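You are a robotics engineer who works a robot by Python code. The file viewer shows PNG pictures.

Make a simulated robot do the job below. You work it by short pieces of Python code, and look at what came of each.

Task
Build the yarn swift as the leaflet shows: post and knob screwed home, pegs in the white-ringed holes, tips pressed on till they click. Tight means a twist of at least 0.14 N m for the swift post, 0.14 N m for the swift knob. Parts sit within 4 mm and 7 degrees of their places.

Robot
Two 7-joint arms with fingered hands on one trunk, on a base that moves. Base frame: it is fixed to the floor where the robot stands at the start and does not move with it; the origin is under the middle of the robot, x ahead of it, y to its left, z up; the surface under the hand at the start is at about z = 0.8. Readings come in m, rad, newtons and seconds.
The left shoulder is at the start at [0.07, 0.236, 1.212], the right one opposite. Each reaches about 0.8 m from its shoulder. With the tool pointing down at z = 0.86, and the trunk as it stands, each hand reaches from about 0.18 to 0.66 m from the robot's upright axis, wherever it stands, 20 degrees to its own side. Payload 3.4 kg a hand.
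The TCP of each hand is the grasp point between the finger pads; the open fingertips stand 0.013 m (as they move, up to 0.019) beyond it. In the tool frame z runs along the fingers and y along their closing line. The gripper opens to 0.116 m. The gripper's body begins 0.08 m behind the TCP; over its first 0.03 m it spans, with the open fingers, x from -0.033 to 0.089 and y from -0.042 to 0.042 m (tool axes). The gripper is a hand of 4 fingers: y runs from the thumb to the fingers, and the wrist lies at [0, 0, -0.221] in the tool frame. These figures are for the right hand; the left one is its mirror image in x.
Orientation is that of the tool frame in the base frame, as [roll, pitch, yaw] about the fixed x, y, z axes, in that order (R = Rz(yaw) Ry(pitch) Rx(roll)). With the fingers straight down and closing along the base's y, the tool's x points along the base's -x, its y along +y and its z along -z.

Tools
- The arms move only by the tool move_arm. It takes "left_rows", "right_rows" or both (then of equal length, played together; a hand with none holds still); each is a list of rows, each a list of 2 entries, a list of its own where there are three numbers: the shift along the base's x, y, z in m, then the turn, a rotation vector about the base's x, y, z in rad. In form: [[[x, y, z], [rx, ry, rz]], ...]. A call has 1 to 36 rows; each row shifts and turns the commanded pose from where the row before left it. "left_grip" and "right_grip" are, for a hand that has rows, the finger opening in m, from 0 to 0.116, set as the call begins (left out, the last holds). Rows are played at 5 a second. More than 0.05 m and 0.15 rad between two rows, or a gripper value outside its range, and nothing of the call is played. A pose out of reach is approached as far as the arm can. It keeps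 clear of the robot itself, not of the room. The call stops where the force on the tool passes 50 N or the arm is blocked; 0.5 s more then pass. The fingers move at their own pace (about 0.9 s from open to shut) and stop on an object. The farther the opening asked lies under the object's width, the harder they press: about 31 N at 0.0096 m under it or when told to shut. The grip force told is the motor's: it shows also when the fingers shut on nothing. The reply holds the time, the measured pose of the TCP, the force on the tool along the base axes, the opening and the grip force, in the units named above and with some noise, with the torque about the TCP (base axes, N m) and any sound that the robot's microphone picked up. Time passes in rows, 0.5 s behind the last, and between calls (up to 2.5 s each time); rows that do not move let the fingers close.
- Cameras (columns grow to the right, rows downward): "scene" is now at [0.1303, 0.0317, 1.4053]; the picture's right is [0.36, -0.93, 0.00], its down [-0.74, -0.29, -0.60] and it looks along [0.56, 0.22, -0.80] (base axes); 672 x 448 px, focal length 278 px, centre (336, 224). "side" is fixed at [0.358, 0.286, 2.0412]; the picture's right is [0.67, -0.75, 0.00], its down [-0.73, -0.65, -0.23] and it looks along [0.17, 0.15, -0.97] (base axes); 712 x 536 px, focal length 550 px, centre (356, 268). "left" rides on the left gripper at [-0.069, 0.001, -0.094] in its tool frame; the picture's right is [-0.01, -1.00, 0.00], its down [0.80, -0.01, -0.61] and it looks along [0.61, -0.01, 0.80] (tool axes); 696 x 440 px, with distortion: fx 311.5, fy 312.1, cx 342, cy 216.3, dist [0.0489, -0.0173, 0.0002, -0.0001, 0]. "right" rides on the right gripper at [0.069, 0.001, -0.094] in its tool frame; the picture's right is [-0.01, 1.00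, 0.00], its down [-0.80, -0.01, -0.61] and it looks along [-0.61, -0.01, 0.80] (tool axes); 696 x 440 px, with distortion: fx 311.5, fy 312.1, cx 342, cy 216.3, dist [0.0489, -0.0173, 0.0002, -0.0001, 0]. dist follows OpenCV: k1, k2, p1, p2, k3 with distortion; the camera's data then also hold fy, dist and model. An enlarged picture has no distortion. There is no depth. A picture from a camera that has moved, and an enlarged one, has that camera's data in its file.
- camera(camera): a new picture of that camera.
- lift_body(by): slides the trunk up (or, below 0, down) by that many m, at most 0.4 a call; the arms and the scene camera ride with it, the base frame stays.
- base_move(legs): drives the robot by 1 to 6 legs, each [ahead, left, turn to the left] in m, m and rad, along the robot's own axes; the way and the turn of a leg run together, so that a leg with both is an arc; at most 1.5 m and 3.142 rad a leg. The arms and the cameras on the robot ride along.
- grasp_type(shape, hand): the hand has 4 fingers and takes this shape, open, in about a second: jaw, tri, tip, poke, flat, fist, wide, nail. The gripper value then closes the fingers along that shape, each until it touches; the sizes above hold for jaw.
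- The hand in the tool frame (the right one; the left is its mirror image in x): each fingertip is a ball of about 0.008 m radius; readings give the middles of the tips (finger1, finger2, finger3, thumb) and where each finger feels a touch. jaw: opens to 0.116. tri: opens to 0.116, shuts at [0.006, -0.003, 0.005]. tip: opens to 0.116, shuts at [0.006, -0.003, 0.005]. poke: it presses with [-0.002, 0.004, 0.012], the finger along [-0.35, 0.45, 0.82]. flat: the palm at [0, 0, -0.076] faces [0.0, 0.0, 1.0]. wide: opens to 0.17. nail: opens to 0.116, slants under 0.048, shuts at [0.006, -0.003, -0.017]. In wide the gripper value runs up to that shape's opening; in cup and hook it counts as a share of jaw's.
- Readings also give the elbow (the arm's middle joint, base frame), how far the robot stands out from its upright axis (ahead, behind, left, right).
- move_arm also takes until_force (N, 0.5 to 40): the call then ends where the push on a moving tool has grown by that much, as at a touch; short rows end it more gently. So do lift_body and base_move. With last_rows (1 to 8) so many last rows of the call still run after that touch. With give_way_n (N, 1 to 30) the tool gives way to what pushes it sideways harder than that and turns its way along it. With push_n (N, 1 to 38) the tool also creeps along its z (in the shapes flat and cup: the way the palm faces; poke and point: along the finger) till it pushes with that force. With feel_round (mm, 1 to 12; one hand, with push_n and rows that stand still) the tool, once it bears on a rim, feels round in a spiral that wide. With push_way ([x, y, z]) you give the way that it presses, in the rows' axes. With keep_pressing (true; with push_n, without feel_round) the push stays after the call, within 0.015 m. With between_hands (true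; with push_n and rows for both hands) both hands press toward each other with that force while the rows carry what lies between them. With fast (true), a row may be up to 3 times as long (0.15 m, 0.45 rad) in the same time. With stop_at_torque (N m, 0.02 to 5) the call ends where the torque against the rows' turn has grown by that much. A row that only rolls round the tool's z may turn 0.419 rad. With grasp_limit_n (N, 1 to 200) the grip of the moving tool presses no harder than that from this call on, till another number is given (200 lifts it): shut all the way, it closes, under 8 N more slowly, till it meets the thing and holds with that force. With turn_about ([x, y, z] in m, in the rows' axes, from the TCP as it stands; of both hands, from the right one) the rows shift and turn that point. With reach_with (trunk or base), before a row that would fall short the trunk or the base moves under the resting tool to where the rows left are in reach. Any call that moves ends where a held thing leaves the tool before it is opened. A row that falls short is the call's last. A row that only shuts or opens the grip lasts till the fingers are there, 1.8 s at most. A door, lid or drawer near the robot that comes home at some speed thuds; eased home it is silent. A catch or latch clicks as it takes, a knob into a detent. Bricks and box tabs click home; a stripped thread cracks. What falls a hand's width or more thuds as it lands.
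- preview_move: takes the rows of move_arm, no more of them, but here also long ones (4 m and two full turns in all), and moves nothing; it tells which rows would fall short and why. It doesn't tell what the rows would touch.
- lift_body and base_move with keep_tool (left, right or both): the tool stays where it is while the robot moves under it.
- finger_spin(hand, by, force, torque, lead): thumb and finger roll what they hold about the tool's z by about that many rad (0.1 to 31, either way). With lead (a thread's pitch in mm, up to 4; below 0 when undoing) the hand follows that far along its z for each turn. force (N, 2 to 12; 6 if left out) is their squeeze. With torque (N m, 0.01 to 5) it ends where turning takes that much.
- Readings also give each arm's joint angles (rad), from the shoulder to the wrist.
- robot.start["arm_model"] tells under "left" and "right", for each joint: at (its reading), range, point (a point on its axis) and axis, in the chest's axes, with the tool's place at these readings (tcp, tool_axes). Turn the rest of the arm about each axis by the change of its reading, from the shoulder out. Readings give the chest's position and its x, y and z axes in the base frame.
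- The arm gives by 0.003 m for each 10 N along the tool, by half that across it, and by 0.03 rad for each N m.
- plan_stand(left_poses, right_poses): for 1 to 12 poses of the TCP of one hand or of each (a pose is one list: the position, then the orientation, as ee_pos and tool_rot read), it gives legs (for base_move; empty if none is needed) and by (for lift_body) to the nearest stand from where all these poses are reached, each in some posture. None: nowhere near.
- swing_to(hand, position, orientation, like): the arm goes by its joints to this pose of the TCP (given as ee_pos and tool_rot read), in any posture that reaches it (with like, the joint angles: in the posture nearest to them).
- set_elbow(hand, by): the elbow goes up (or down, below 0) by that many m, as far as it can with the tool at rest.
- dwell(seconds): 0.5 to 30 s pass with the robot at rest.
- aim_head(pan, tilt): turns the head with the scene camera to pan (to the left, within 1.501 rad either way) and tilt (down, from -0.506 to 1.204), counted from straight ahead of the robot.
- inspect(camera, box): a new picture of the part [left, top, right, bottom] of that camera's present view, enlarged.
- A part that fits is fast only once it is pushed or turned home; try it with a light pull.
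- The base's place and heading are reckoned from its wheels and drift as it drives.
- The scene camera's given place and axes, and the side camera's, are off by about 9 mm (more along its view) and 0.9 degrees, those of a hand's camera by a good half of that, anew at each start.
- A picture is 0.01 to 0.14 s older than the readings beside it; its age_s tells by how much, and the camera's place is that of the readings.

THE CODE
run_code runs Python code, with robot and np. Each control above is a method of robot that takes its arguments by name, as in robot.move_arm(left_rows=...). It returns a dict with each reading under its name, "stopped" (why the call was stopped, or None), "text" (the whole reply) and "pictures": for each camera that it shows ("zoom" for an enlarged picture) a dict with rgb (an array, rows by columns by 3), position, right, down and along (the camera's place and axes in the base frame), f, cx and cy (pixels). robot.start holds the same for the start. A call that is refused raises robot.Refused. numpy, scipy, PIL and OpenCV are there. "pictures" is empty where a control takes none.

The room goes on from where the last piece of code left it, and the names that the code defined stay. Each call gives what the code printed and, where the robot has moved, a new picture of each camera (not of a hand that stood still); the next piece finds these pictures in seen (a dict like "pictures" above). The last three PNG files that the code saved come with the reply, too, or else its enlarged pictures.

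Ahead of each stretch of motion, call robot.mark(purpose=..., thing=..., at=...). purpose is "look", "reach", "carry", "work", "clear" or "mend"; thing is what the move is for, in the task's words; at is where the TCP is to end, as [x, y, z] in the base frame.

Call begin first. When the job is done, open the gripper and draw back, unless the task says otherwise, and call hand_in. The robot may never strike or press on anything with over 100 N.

Request:
begin()

```text
The code runs in /workdir/runs/start0.
clock: 0.0
left_ee_pos: [0.3729, 0.3645, 1.1319]
left_tool_rot: [-3.141, -0.004, -3.141]
left_wrist_force: [0.1, 0.2, -0.7]
left_moment: [0.01, 0.01, 0.02]
left_finger_gap: 0.1158
left_finger_force: 0.1
left_shape: jaw
left_fingertips: [[-0.0191, 0.0659, 0.0053], [0.0187, 0.0656, 0.0049], [0.019, -0.066, 0.0052], [-0.019, -0.0652, 0.004]]
left_joint angles: [1.464, 1.421, -0.979, 2.023, 1.78, -2.011, 2.213]
left_elbow: [0.1354, 0.5016, 1.2211]
right_ee_pos: [0.4737, -0.006, 1.0511]
right_tool_rot: [-3.14, 0.001, 3.14]
right_wrist_force: [0.1, -0.1, 0.2]
right_moment: [0.04, -0.01, -0.01]
right_finger_gap: 0.1158
right_finger_force: 0.1
right_shape: jaw
right_fingertips: [[0.0192, 0.0662, 0.0052], [-0.019, 0.0656, 0.0053], [-0.0186, -0.0657, 0.0046], [0.0189, -0.0658, 0.0054]]
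right_joint angles: [1.302, 0.152, -1.037, 1.475, 1.223, -2.012, -0.4]
right_elbow: [0.3371, -0.2525, 1.1535]
trunk travel left (down, up): [-0.719, 0.221]
robot x, y, heading: [-0.0043, -0.0014, -0.006]
stands out: [0.521, 0.263, 0.572, 0.322]
chest position: [0.0025, 0.001, 1.2132]
chest axes: [[1.0, 0.0, -0.0026], [0.0, 1.0, -0.0014], [0.0026, 0.0014, 1.0]]
head pan, tilt: [0.37, 0.92]
at 0 s; pictures: scene, right, left, side
```

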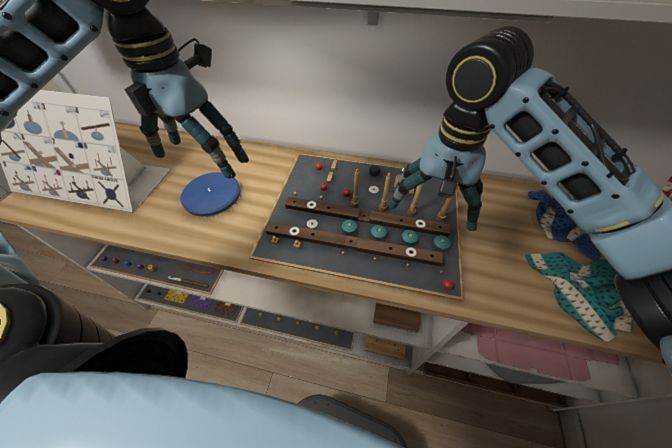

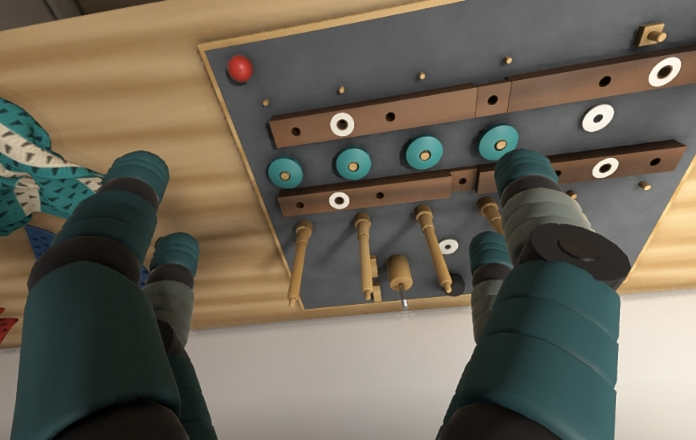

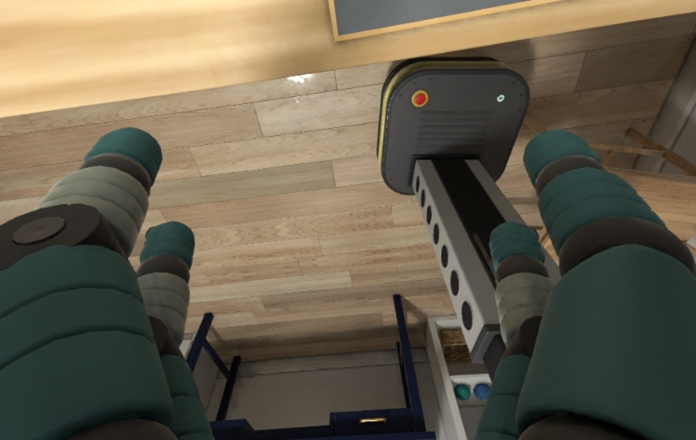

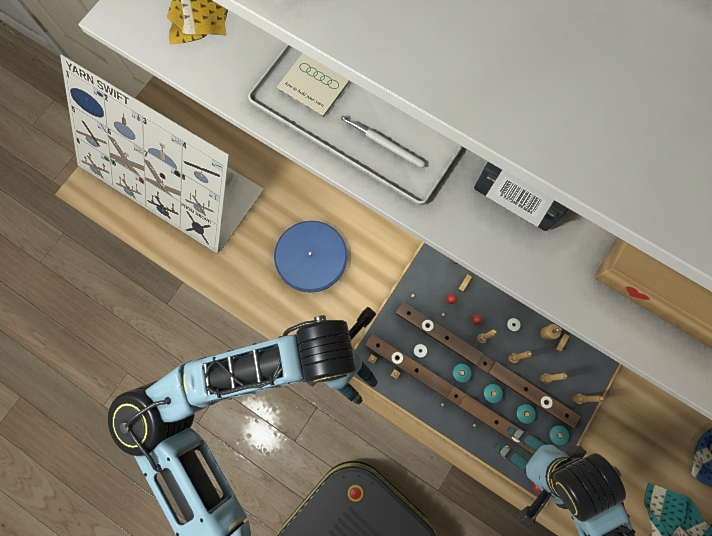

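```python
from PIL import Image
import cv2
print(robot.start.keys())
print(robot.start["arm_model"])
def save(p,name,scale=1):
    im=Image.fromarray(p['rgb'] if isinstance(p,dict) else p)
    if scale!=1: im=im.resize((int(im.width*scale),int(im.height*scale)),Image.LANCZOS)
    im.save(name)
r=robot.inspect(camera="side",box=[50,45,240,260])
print(r['text']); z=r['pictures']['zoom']; print({k:v for k,v in z.items() if k!='rgb'}, z['rgb'].shape)
r=robot.inspect(camera="scene",box=[0,85,140,215])
r=robot.inspect(camera="scene",box=[240,140,480,305])
```

```text
dict_keys(['stopped', 'text', 'clock', 'left_ee_pos', 'left_tool_rot', 'left_wrist_force', 'left_moment', 'left_finger_gap', 'left_finger_force', 'left_shape', 'left_fingertips', 'left_joint angles', 'left_elbow', 'right_ee_pos', 'right_tool_rot', 'right_wrist_force', 'right_moment', 'right_finger_gap', 'right_finger_force', 'right_shape', 'right_fingertips', 'right_joint angles', 'right_elbow', 'trunk travel left (down, up)', 'robot x, y, heading', 'stands out', 'chest position', 'chest axes', 'head pan, tilt', 'pictures', 'arm_model'])
{'left': {'at': [1.46346, 1.42122, -0.97983, 2.02214, 1.77954, -2.01027, 2.21343], 'range': [[-1.15192, 2.96706], [-0.40143, 2.56563], [-2.56563, 2.56563], [0.03491, 2.51327], [-2.86234, 2.86234], [-2.00713, 2.00713], [-3.00197, 3.00197]], 'point': [[0.0669, 0.1675, 0.0005], [0.0669, 0.2344, 0.0006], [0.079, 0.3155, -0.0006], [0.1325, 0.5013, 0.0101], [0.2174, 0.4725, 0.0571], [0.3666, 0.3604, 0.1453], [0.3668, 0.3605, 0.0903]], 'axis': [[0.0, -1.0, -0.0014], [0.1046, -0.0014, 0.9945], [-0.1481, -0.9889, 0.0142], [0.4611, -0.0817, -0.8836], [-0.7227, 0.5432, -0.4274], [-0.5993, -0.8005, -0.0041], [-0.0041, -0.002, 1.0]], 'slides': [False, False, False, False, False, False, False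], 'tcp': [0.3675, 0.3608, -0.0761], 'tool_axes': [[-1.0, -0.0001, -0.0041], [-0.0001, 1.0, 0.002], [0.0041, 0.002, -1.0]]}, 'right': {'at': [1.30149, 0.15097, -1.03707, 1.47411, 1.22313, -2.01271, -0.40038], 'range': [[-1.15192, 2.96706], [-0.40143, 2.56563], [-2.56563, 2.56563], [0.03491, 2.51327], [-2.86234, 2.86234], [-2.00713, 2.00713], [-3.00197, 3.00197]], 'point': [[0.0669, -0.1709, 0.0], [0.0669, -0.2378, -0.0001], [0.1451, -0.2501, -0.0215], [0.3351, -0.2545, -0.0583], [0.3956, -0.1803, -0.0252], [0.4678, -0.0086, 0.0636], [0.4681, -0.0085, 0.0086]], 'axis': [[0.0, -1.0, -0.0014], [-0.2636, 0.0014, -0.9646], [0.9536, -0.1501, -0.2608], [0.1532, -0.5041, 0.85], [0.3498, 0.8321, 0.4304], [0.9211, -0.3893, 0.004], [0.0048, 0.0013, -1.0]], 'slides': [False, False, False, False, False, False, False], 'tcp': [0.4689, -0.0083, -0.1578], 'tool_axes': [[-1.0, -0.0004, -0.0048], [-0.0004, 1.0, 0.0013], [0.0048, 0.0013, -1.0]]}}
2.49 times; it has an f, cx and cy of its own
{'position': array([0.358 , 0.286 , 2.0412]), 'right': array([ 0.6664, -0.7456,  0.    ]), 'down': array([-0.7258, -0.6488, -0.2284]), 'along': array([ 0.1703,  0.1522, -0.9736]), 'f': 1371.2, 'cx': 882.0, 'cy': 555.9, 'age_s': 0.041} (536, 712, 3)
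at 0 s; pictures: 002_zoom.png, 003_zoom.png, 004_zoom.png
```

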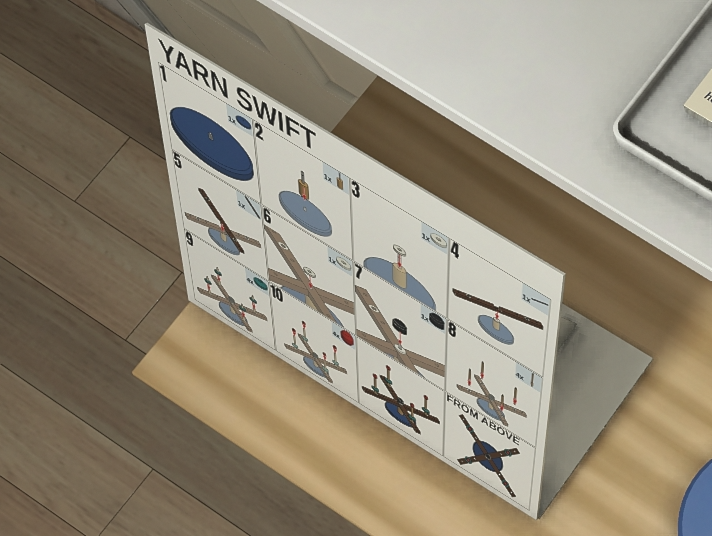

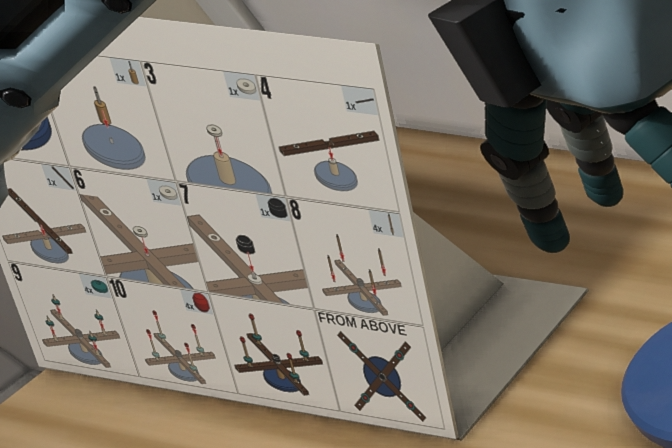

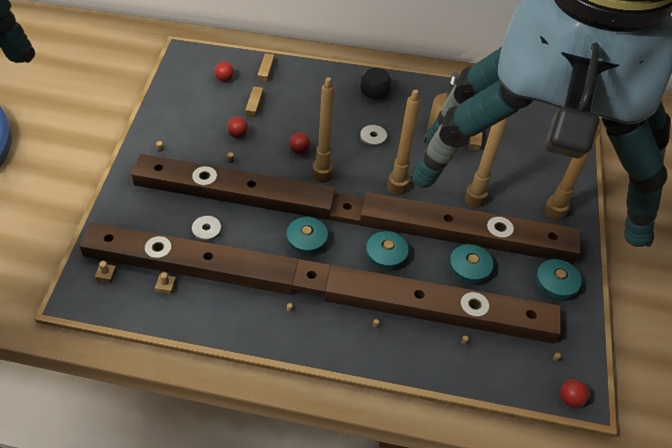

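```python
def zoom(cam,box,name=None):
    r=robot.inspect(camera=cam,box=[int(b) for b in box]); z=r['pictures']['zoom']
    if name: save(z,name)
    return z
zoom("scene",[0,95,60,150]);zoom("scene",[35,97,115,150]);zoom("scene",[0,130,70,177])
```

```text
at 0 s; pictures: 005_zoom.png, 006_zoom.png, 007_zoom.png
```

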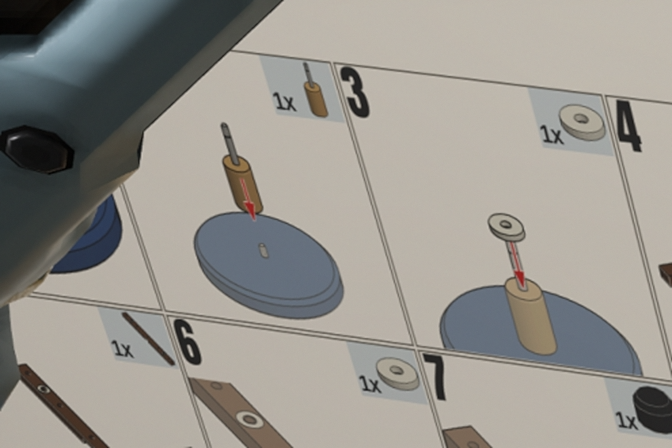

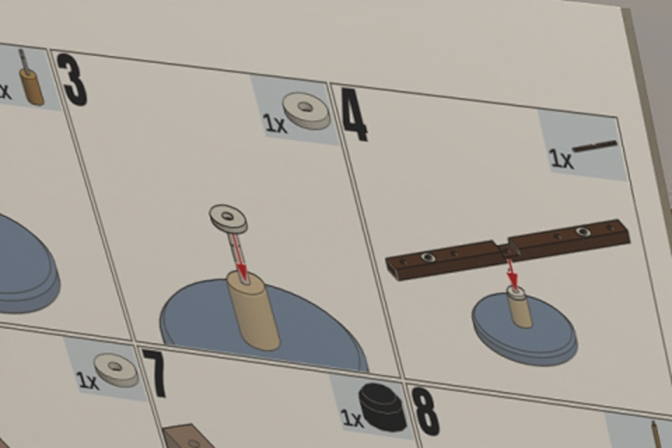

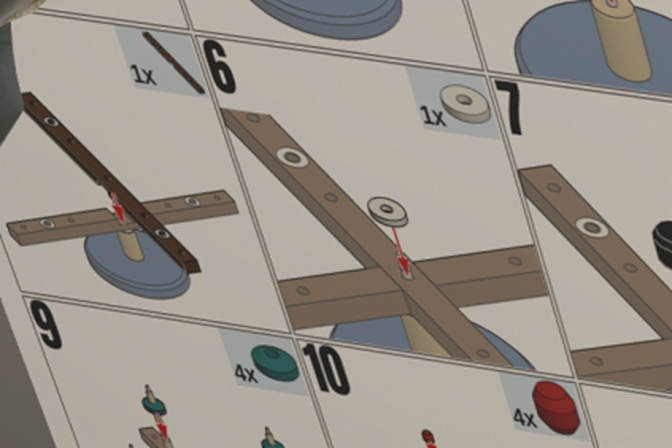

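```python
zoom("scene",[50,135,130,185]);zoom("scene",[0,160,75,210]);zoom("scene",[55,163,135,215])
```

```text
at 0 s; pictures: 008_zoom.png, 009_zoom.png, 010_zoom.png
```

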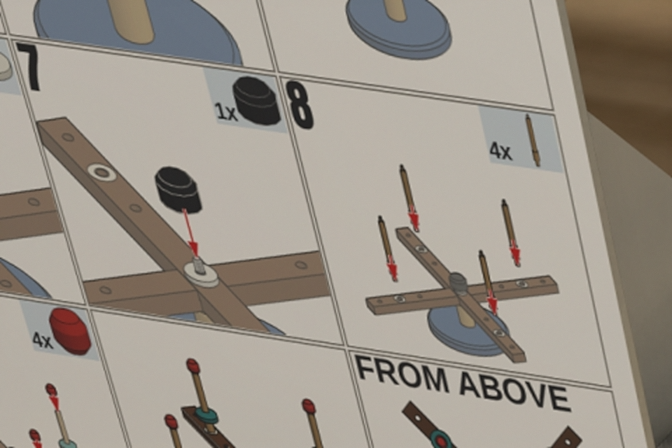

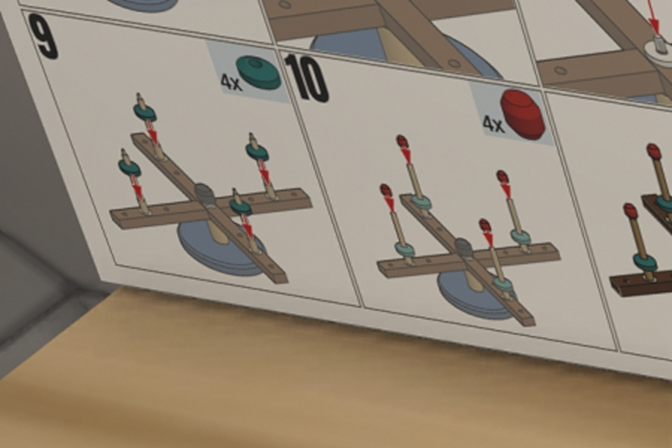

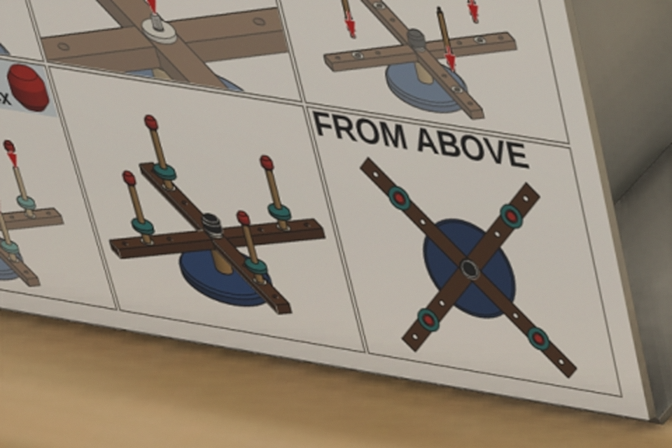

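```python
zoom("side",[60,70,160,175]);zoom("side",[130,125,230,225]);zoom("side",[70,135,170,220])
```

```text
at 0 s; pictures: 011_zoom.png, 012_zoom.png, 013_zoom.png
```

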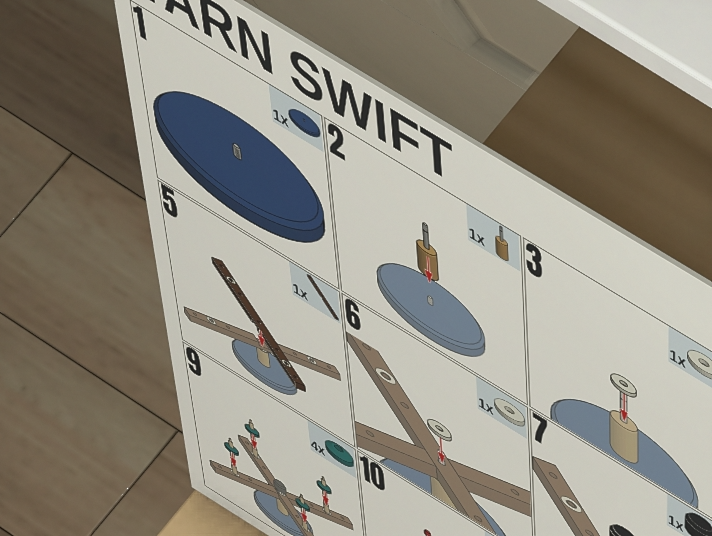

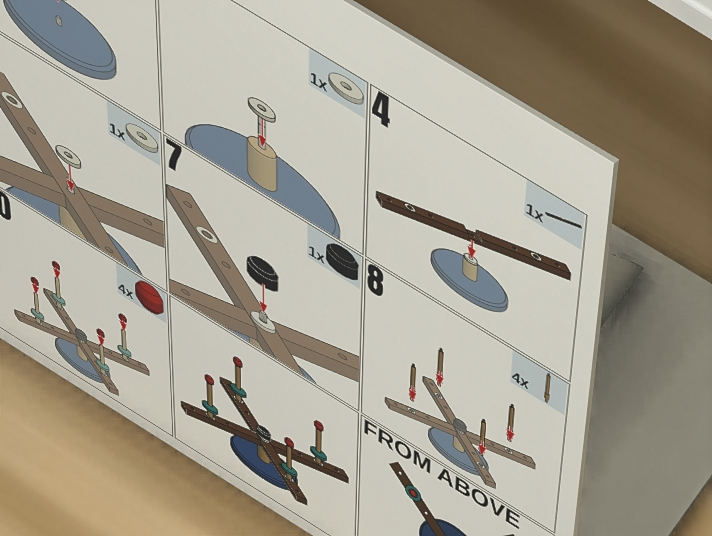

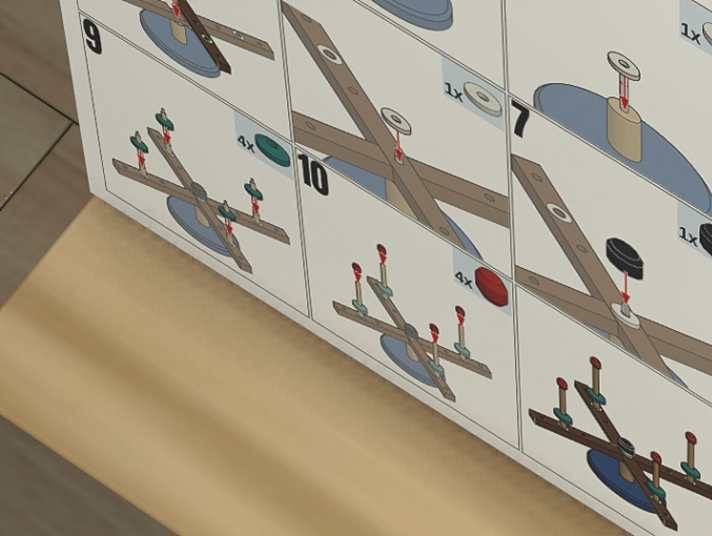

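```python
zoom("side",[355,270,495,375]);zoom("side",[470,290,610,395]);zoom("side",[440,340,600,460])
```

```text
at 0 s; pictures: 014_zoom.png, 015_zoom.png, 016_zoom.png
```

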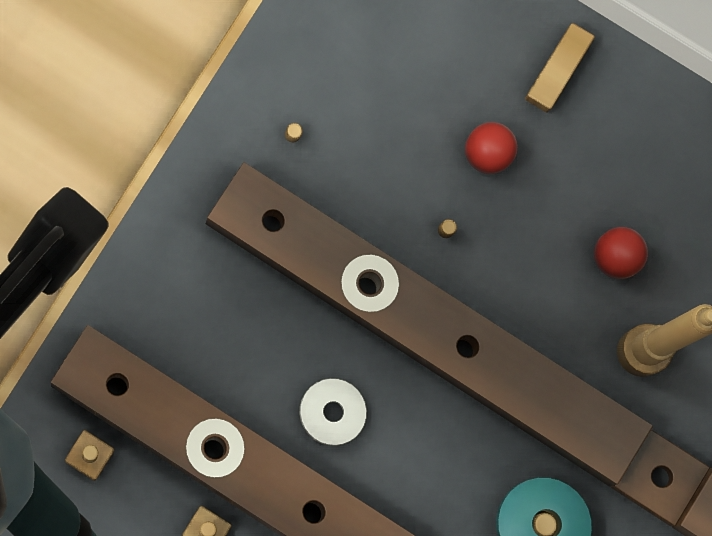

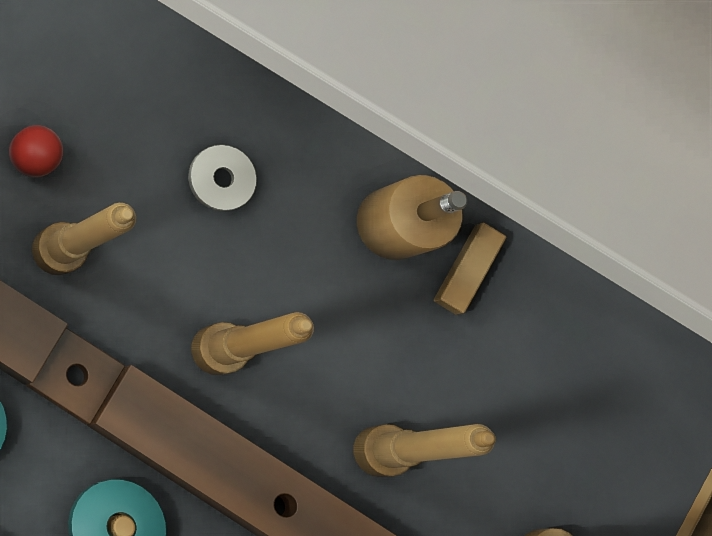

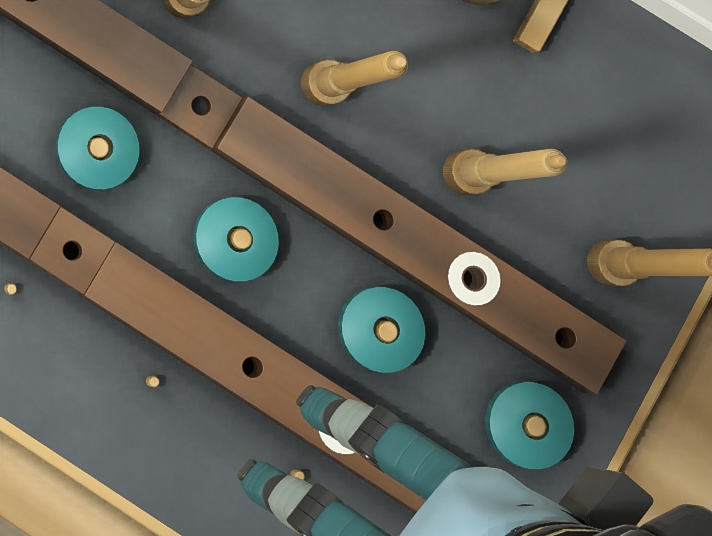

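```python
zoom("right",[260,180,500,330]);zoom("right",[420,50,600,210]);zoom("right",[520,10,696,210])
```

```text
at 0 s; pictures: 017_zoom.png, 018_zoom.png, 019_zoom.png
```

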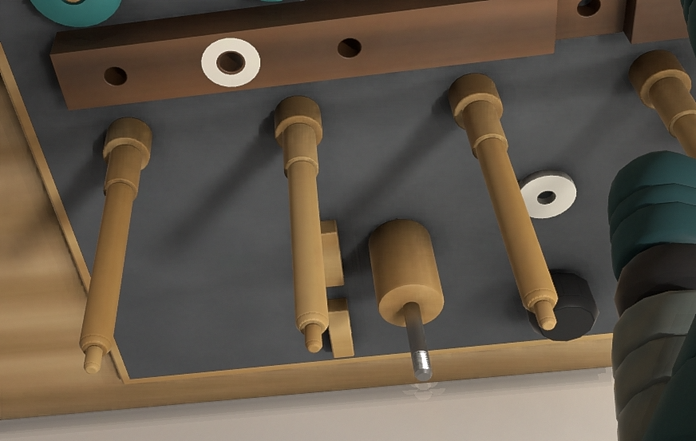

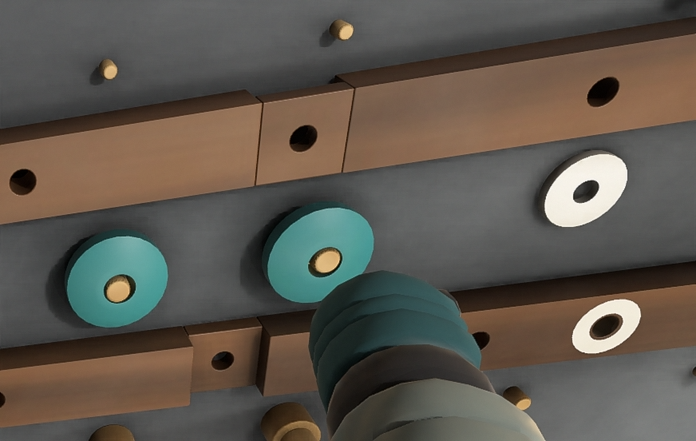

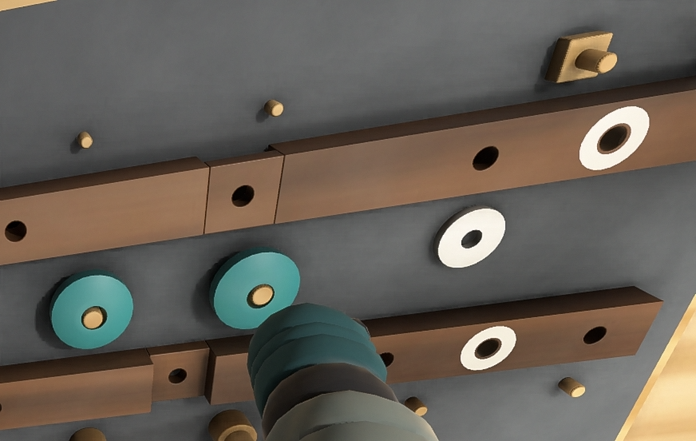

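```python
zoom("scene",[170,160,260,225]);zoom("scene",[300,150,400,215]);zoom("scene",[260,190,380,270])
```

```text
at 0 s; pictures: 020_zoom.png, 021_zoom.png, 022_zoom.png
```

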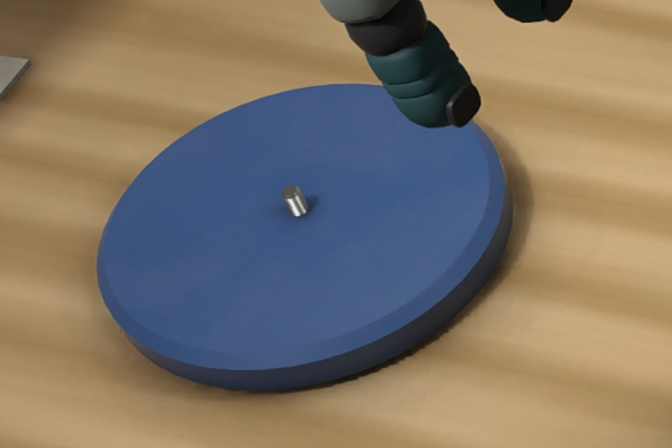

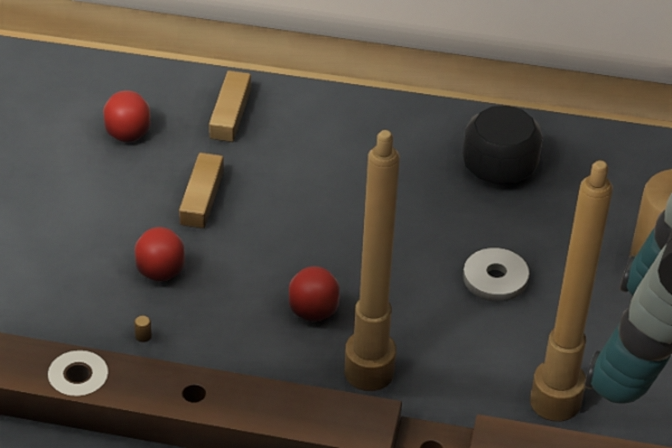

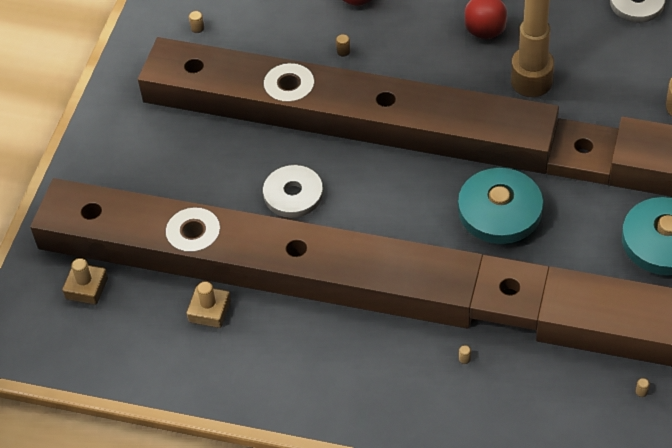

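```python
from scipy.spatial.transform import Rotation as Rot
from scipy.optimize import least_squares
np.set_printoptions(precision=4,suppress=True,linewidth=160)
S0=robot.start['pictures']
for k,p in S0.items(): print(k,{a:b for a,b in p.items() if a!='rgb'})
def ray(p,u,v):
    if 'dist' in p and p['dist'] is not None:
        K=np.array([[p['f'],0,p['cx']],[0,p.get('fy',p['f']),p['cy']],[0,0,1]])
        x,y=cv2.undistortPoints(np.array([[[u,v]]],float),K,np.array(p['dist'],float))[0,0]
    else:
        x=(u-p['cx'])/p['f']; y=(v-p['cy'])/p.get('fy',p['f'])
    d=x*np.array(p['right'])+y*np.array(p['down'])+np.array(p['along'])
    return np.array(p['position']),d/np.linalg.norm(d)
def onz(p,u,v,z):
    o,d=ray(p,u,v); return o+d*(z-o[2])/d[2]
def tri(rays):
    A=np.zeros((3,3));b=np.zeros(3)
    for o,d in rays:
        M=np.eye(3)-np.outer(d,d);A+=M;b+=M@o
    X=np.linalg.solve(A,b)
    return X,[round(float(np.linalg.norm(np.cross(X-o,d))),4) for o,d in rays]
def proj(p,X):
    q=np.array(X)-np.array(p['position'])
    x,y,z=q@np.array(p['right']),q@np.array(p['down']),q@np.array(p['along'])
    x,y=x/z,y/z
    if 'dist' in p and p['dist'] is not None:
        k1,k2,p1,p2,k3=p['dist'];r2=x*x+y*y;s=1+k1*r2+k2*r2*r2+k3*r2**3
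        x,y=x*s+2*p1*x*y+p2*(r2+2*x*x),y*s+p1*(r2+2*y*y)+2*p2*x*y
    return np.array([p['f']*x+p['cx'],p.get('fy',p['f'])*y+p['cy']])
save(S0['scene'],'a.png',2); save(S0['side'],'b.png',2); save(S0['right'],'c.png',2)
```

```text
scene {'position': array([0.1303, 0.0317, 1.4053]), 'right': array([ 0.3618, -0.9323,  0.0004]), 'down': array([-0.7433, -0.2887, -0.6034]), 'along': array([ 0.5627,  0.218 , -0.7974]), 'f': 278.1, 'cx': 336.0, 'cy': 224.0, 'age_s': 0.022}
right {'position': array([ 0.4055, -0.005 ,  1.1462]), 'right': array([ 0.0092,  1.    , -0.0013]), 'down': array([ 0.795 , -0.0066,  0.6066]), 'along': array([ 0.6066, -0.0066, -0.795 ]), 'f': 311.5, 'cx': 342.0, 'cy': 216.3, 'fy': 312.1, 'dist': array([ 0.0489, -0.0173,  0.0002, -0.0001,  0.    ]), 'model': 'radial', 'age_s': 0.04}
left {'position': array([0.4424, 0.3637, 1.2263]), 'right': array([ 0.0088, -1.    , -0.0002]), 'down': array([-0.7938, -0.0071,  0.6081]), 'along': array([-0.608 , -0.0052, -0.7939]), 'f': 311.5, 'cx': 342.0, 'cy': 216.3, 'fy': 312.1, 'dist': array([ 0.0489, -0.0173,  0.0002, -0.0001,  0.    ]), 'model': 'radial', 'age_s': 0.034}
side {'position': array([0.358 , 0.286 , 2.0412]), 'right': array([ 0.6664, -0.7456,  0.    ]), 'down': array([-0.7258, -0.6488, -0.2284]), 'along': array([ 0.1703,  0.1522, -0.9736]), 'f': 550.0, 'cx': 356.0, 'cy': 268.0, 'age_s': 0.041}
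at 0 s; pictures: a.png, b.png, c.png
```

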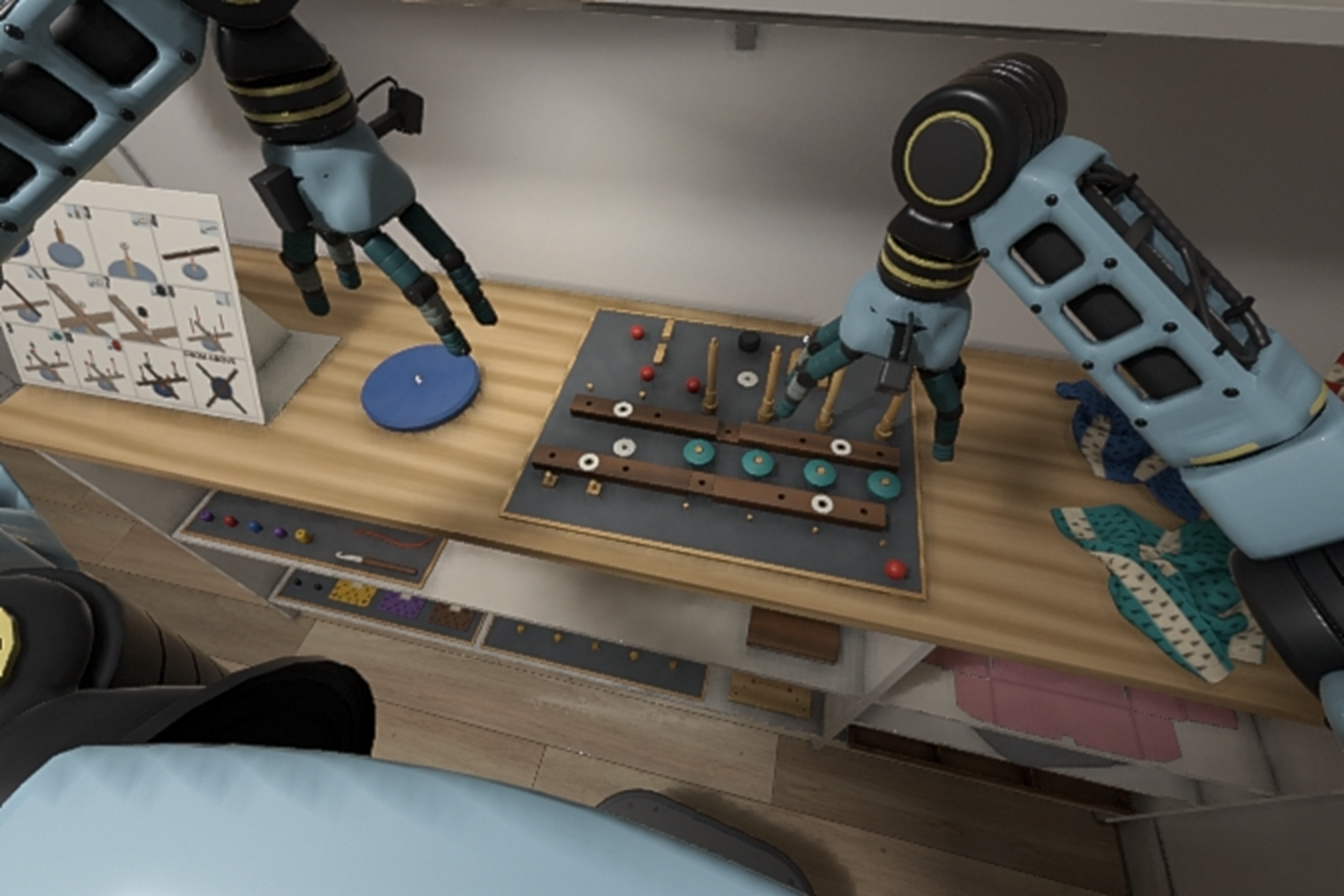

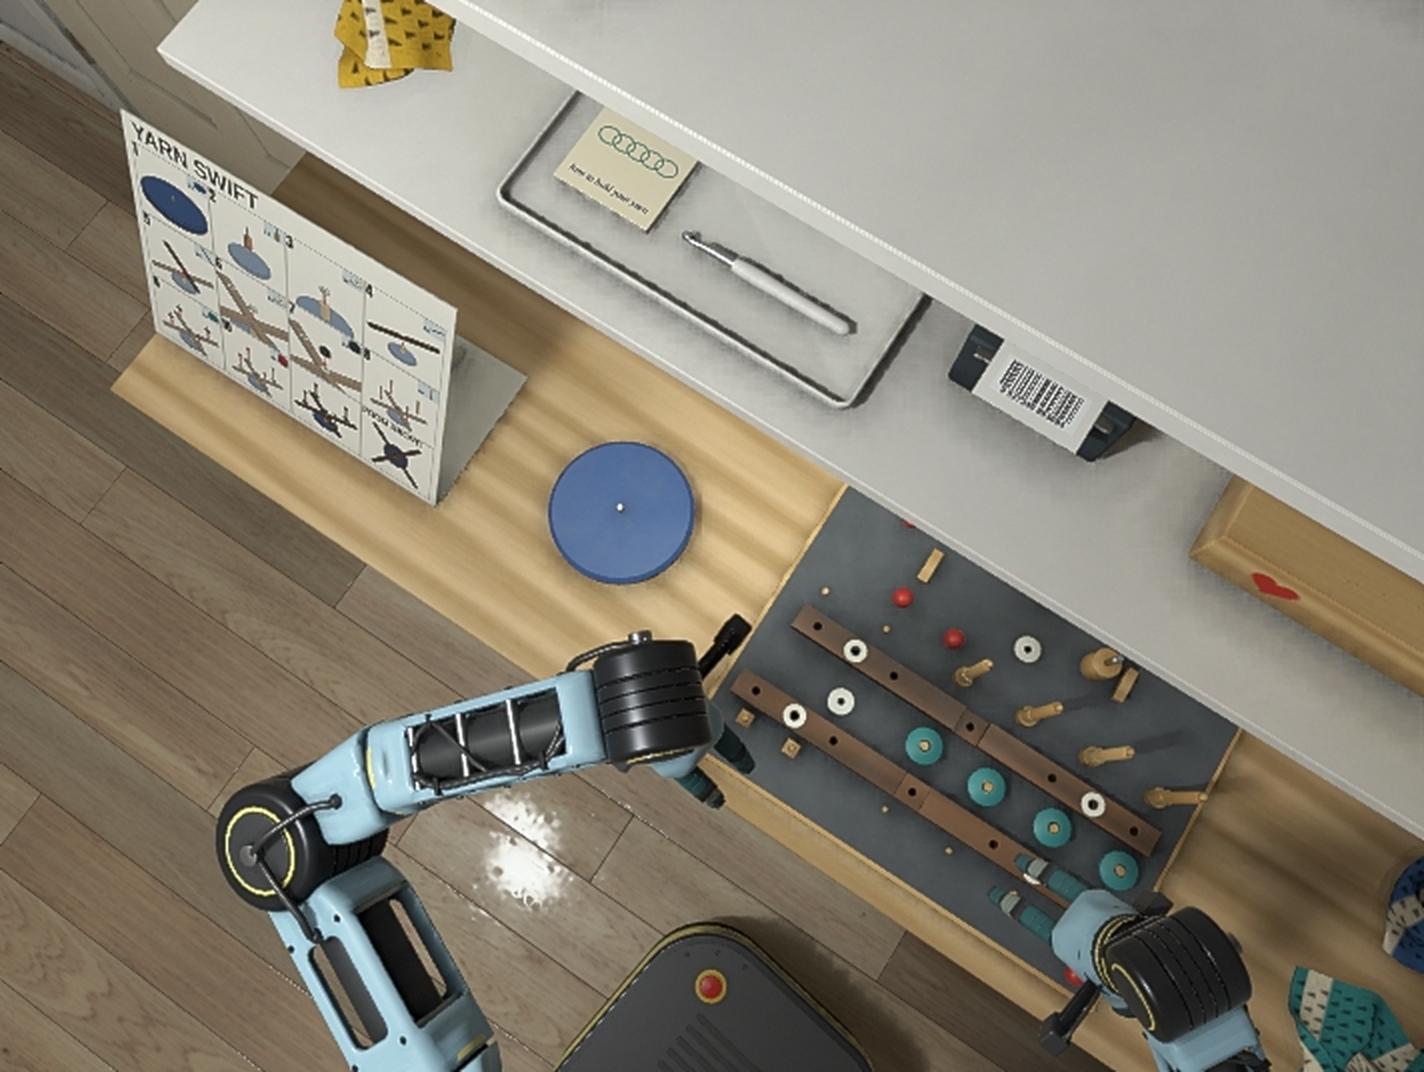

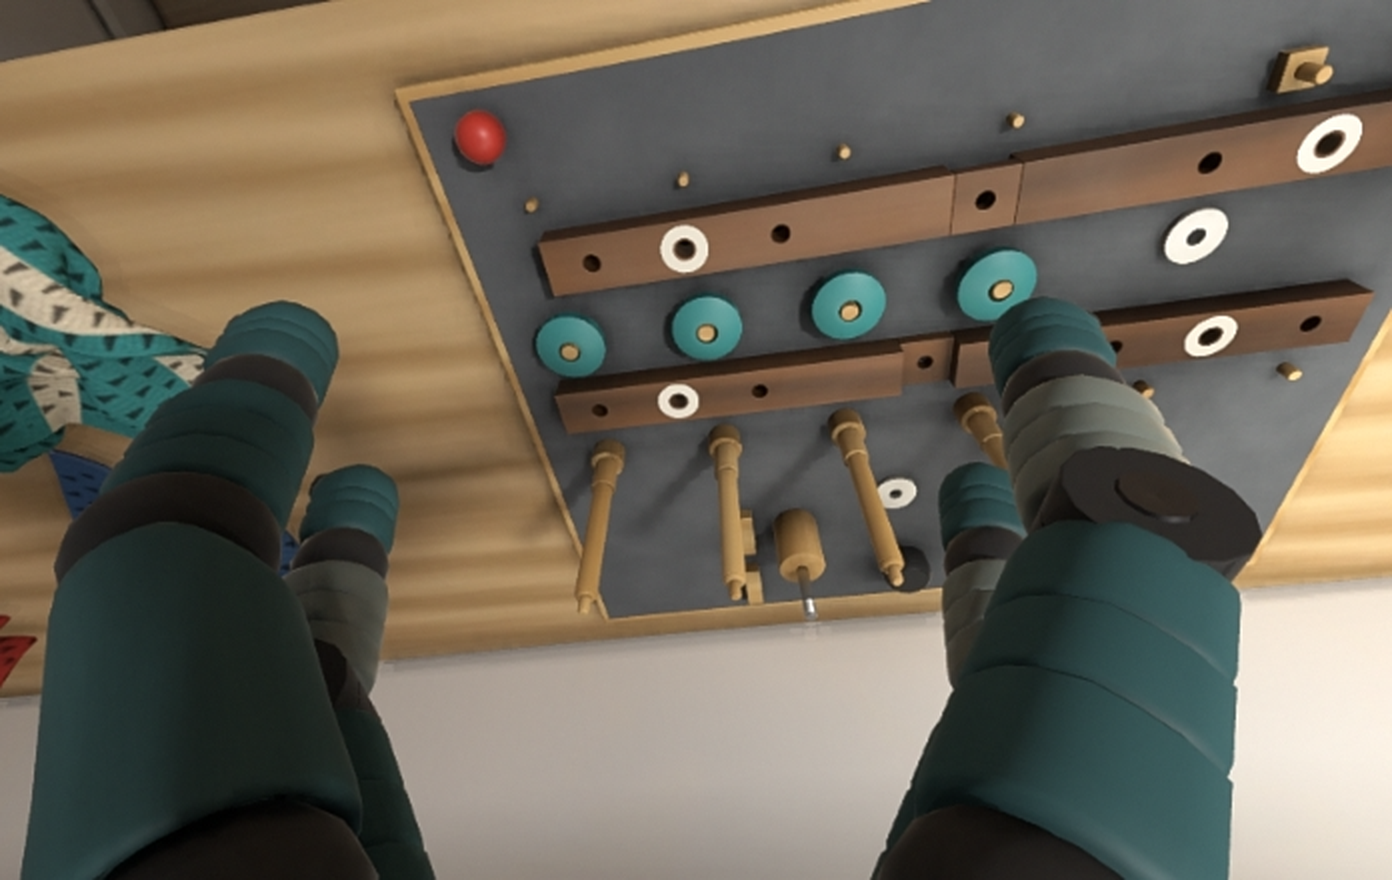

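```python
def mosaic(cam,box,s=4.0):
    l,t,r_,b=box
    W,H={'scene':(672,448),'side':(712,536),'left':(696,440),'right':(696,440)}[cam]
    tw,th=int(W/s),int(H/s)
    tiles=[]
    xs=np.linspace(l,max(l,r_-tw),max(1,int(np.ceil((r_-l-tw)/(tw*0.85)))+1))
    ys=np.linspace(t,max(t,b-th),max(1,int(np.ceil((b-t-th)/(th*0.85)))+1))
    for y in ys:
        for x in xs:
            x0=int(min(max(x,0),W-tw));y0=int(min(max(y,0),H-th))
            tiles.append(zoom(cam,[x0,y0,x0+tw,y0+th]))
    f=np.median([z['f'] for z in tiles])
    ext=np.array([[(-z['cx'])/z['f'],(-z['cy'])/z['f'],(W-z['cx'])/z['f'],(H-z['cy'])/z['f']] for z in tiles])
    x0,y0,x1,y1=ext[:,0].min(),ext[:,1].min(),ext[:,2].max(),ext[:,3].max()
    cx,cy=-x0*f,-y0*f
    Wm,Hm=int((x1-x0)*f),int((y1-y0)*f)
    acc=np.zeros((Hm,Wm,3));wt=np.zeros((Hm,Wm))
    yy,xx=np.mgrid[0:H,0:W]; w0=np.minimum(np.minimum(xx+1,W-xx),np.minimum(yy+1,H-yy)).astype(np.float32)
    for z in tiles:
        k=f/z['f']
        M=np.array([[k,0,cx-k*z['cx']],[0,k,cy-k*z['cy']]])
        a=cv2.warpAffine(z['rgb'].astype(np.float32),M,(Wm,Hm),flags=cv2.INTER_CUBIC,borderMode=cv2.BORDER_REPLICATE);w=cv2.warpAffine(w0,M,(Wm,Hm))
        acc+=a*w[...,None];wt+=w
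    out={k:np.mean([z[k] for z in tiles],0) for k in('position','right','down','along')}
    out.update(rgb=np.clip(acc/np.maximum(wt,1e-6)[...,None],0,255).astype(np.uint8),f=f,cx=cx,cy=cy)
    return out
Msc=mosaic('scene',[240,145,475,305],5.5); Msd=mosaic('side',[350,235,630,500],5); Mr=mosaic('right',[190,0,696,325],3)
for n,m in(('a',Msc),('b',Msd),('c',Mr)): save(m,n+'.png'); print(m['rgb'].shape,m['f'],m['cx'],m['cy'])
```

```text
(883, 1294, 3) 1531.6 528.8 436.1
(1327, 1403, 3) 2755.2 30.399999999999995 165.3
(977, 1508, 3) 948.1 457.55080645161297 649.2129066440606
at 0 s; pictures: a.png, b.png, c.png
```

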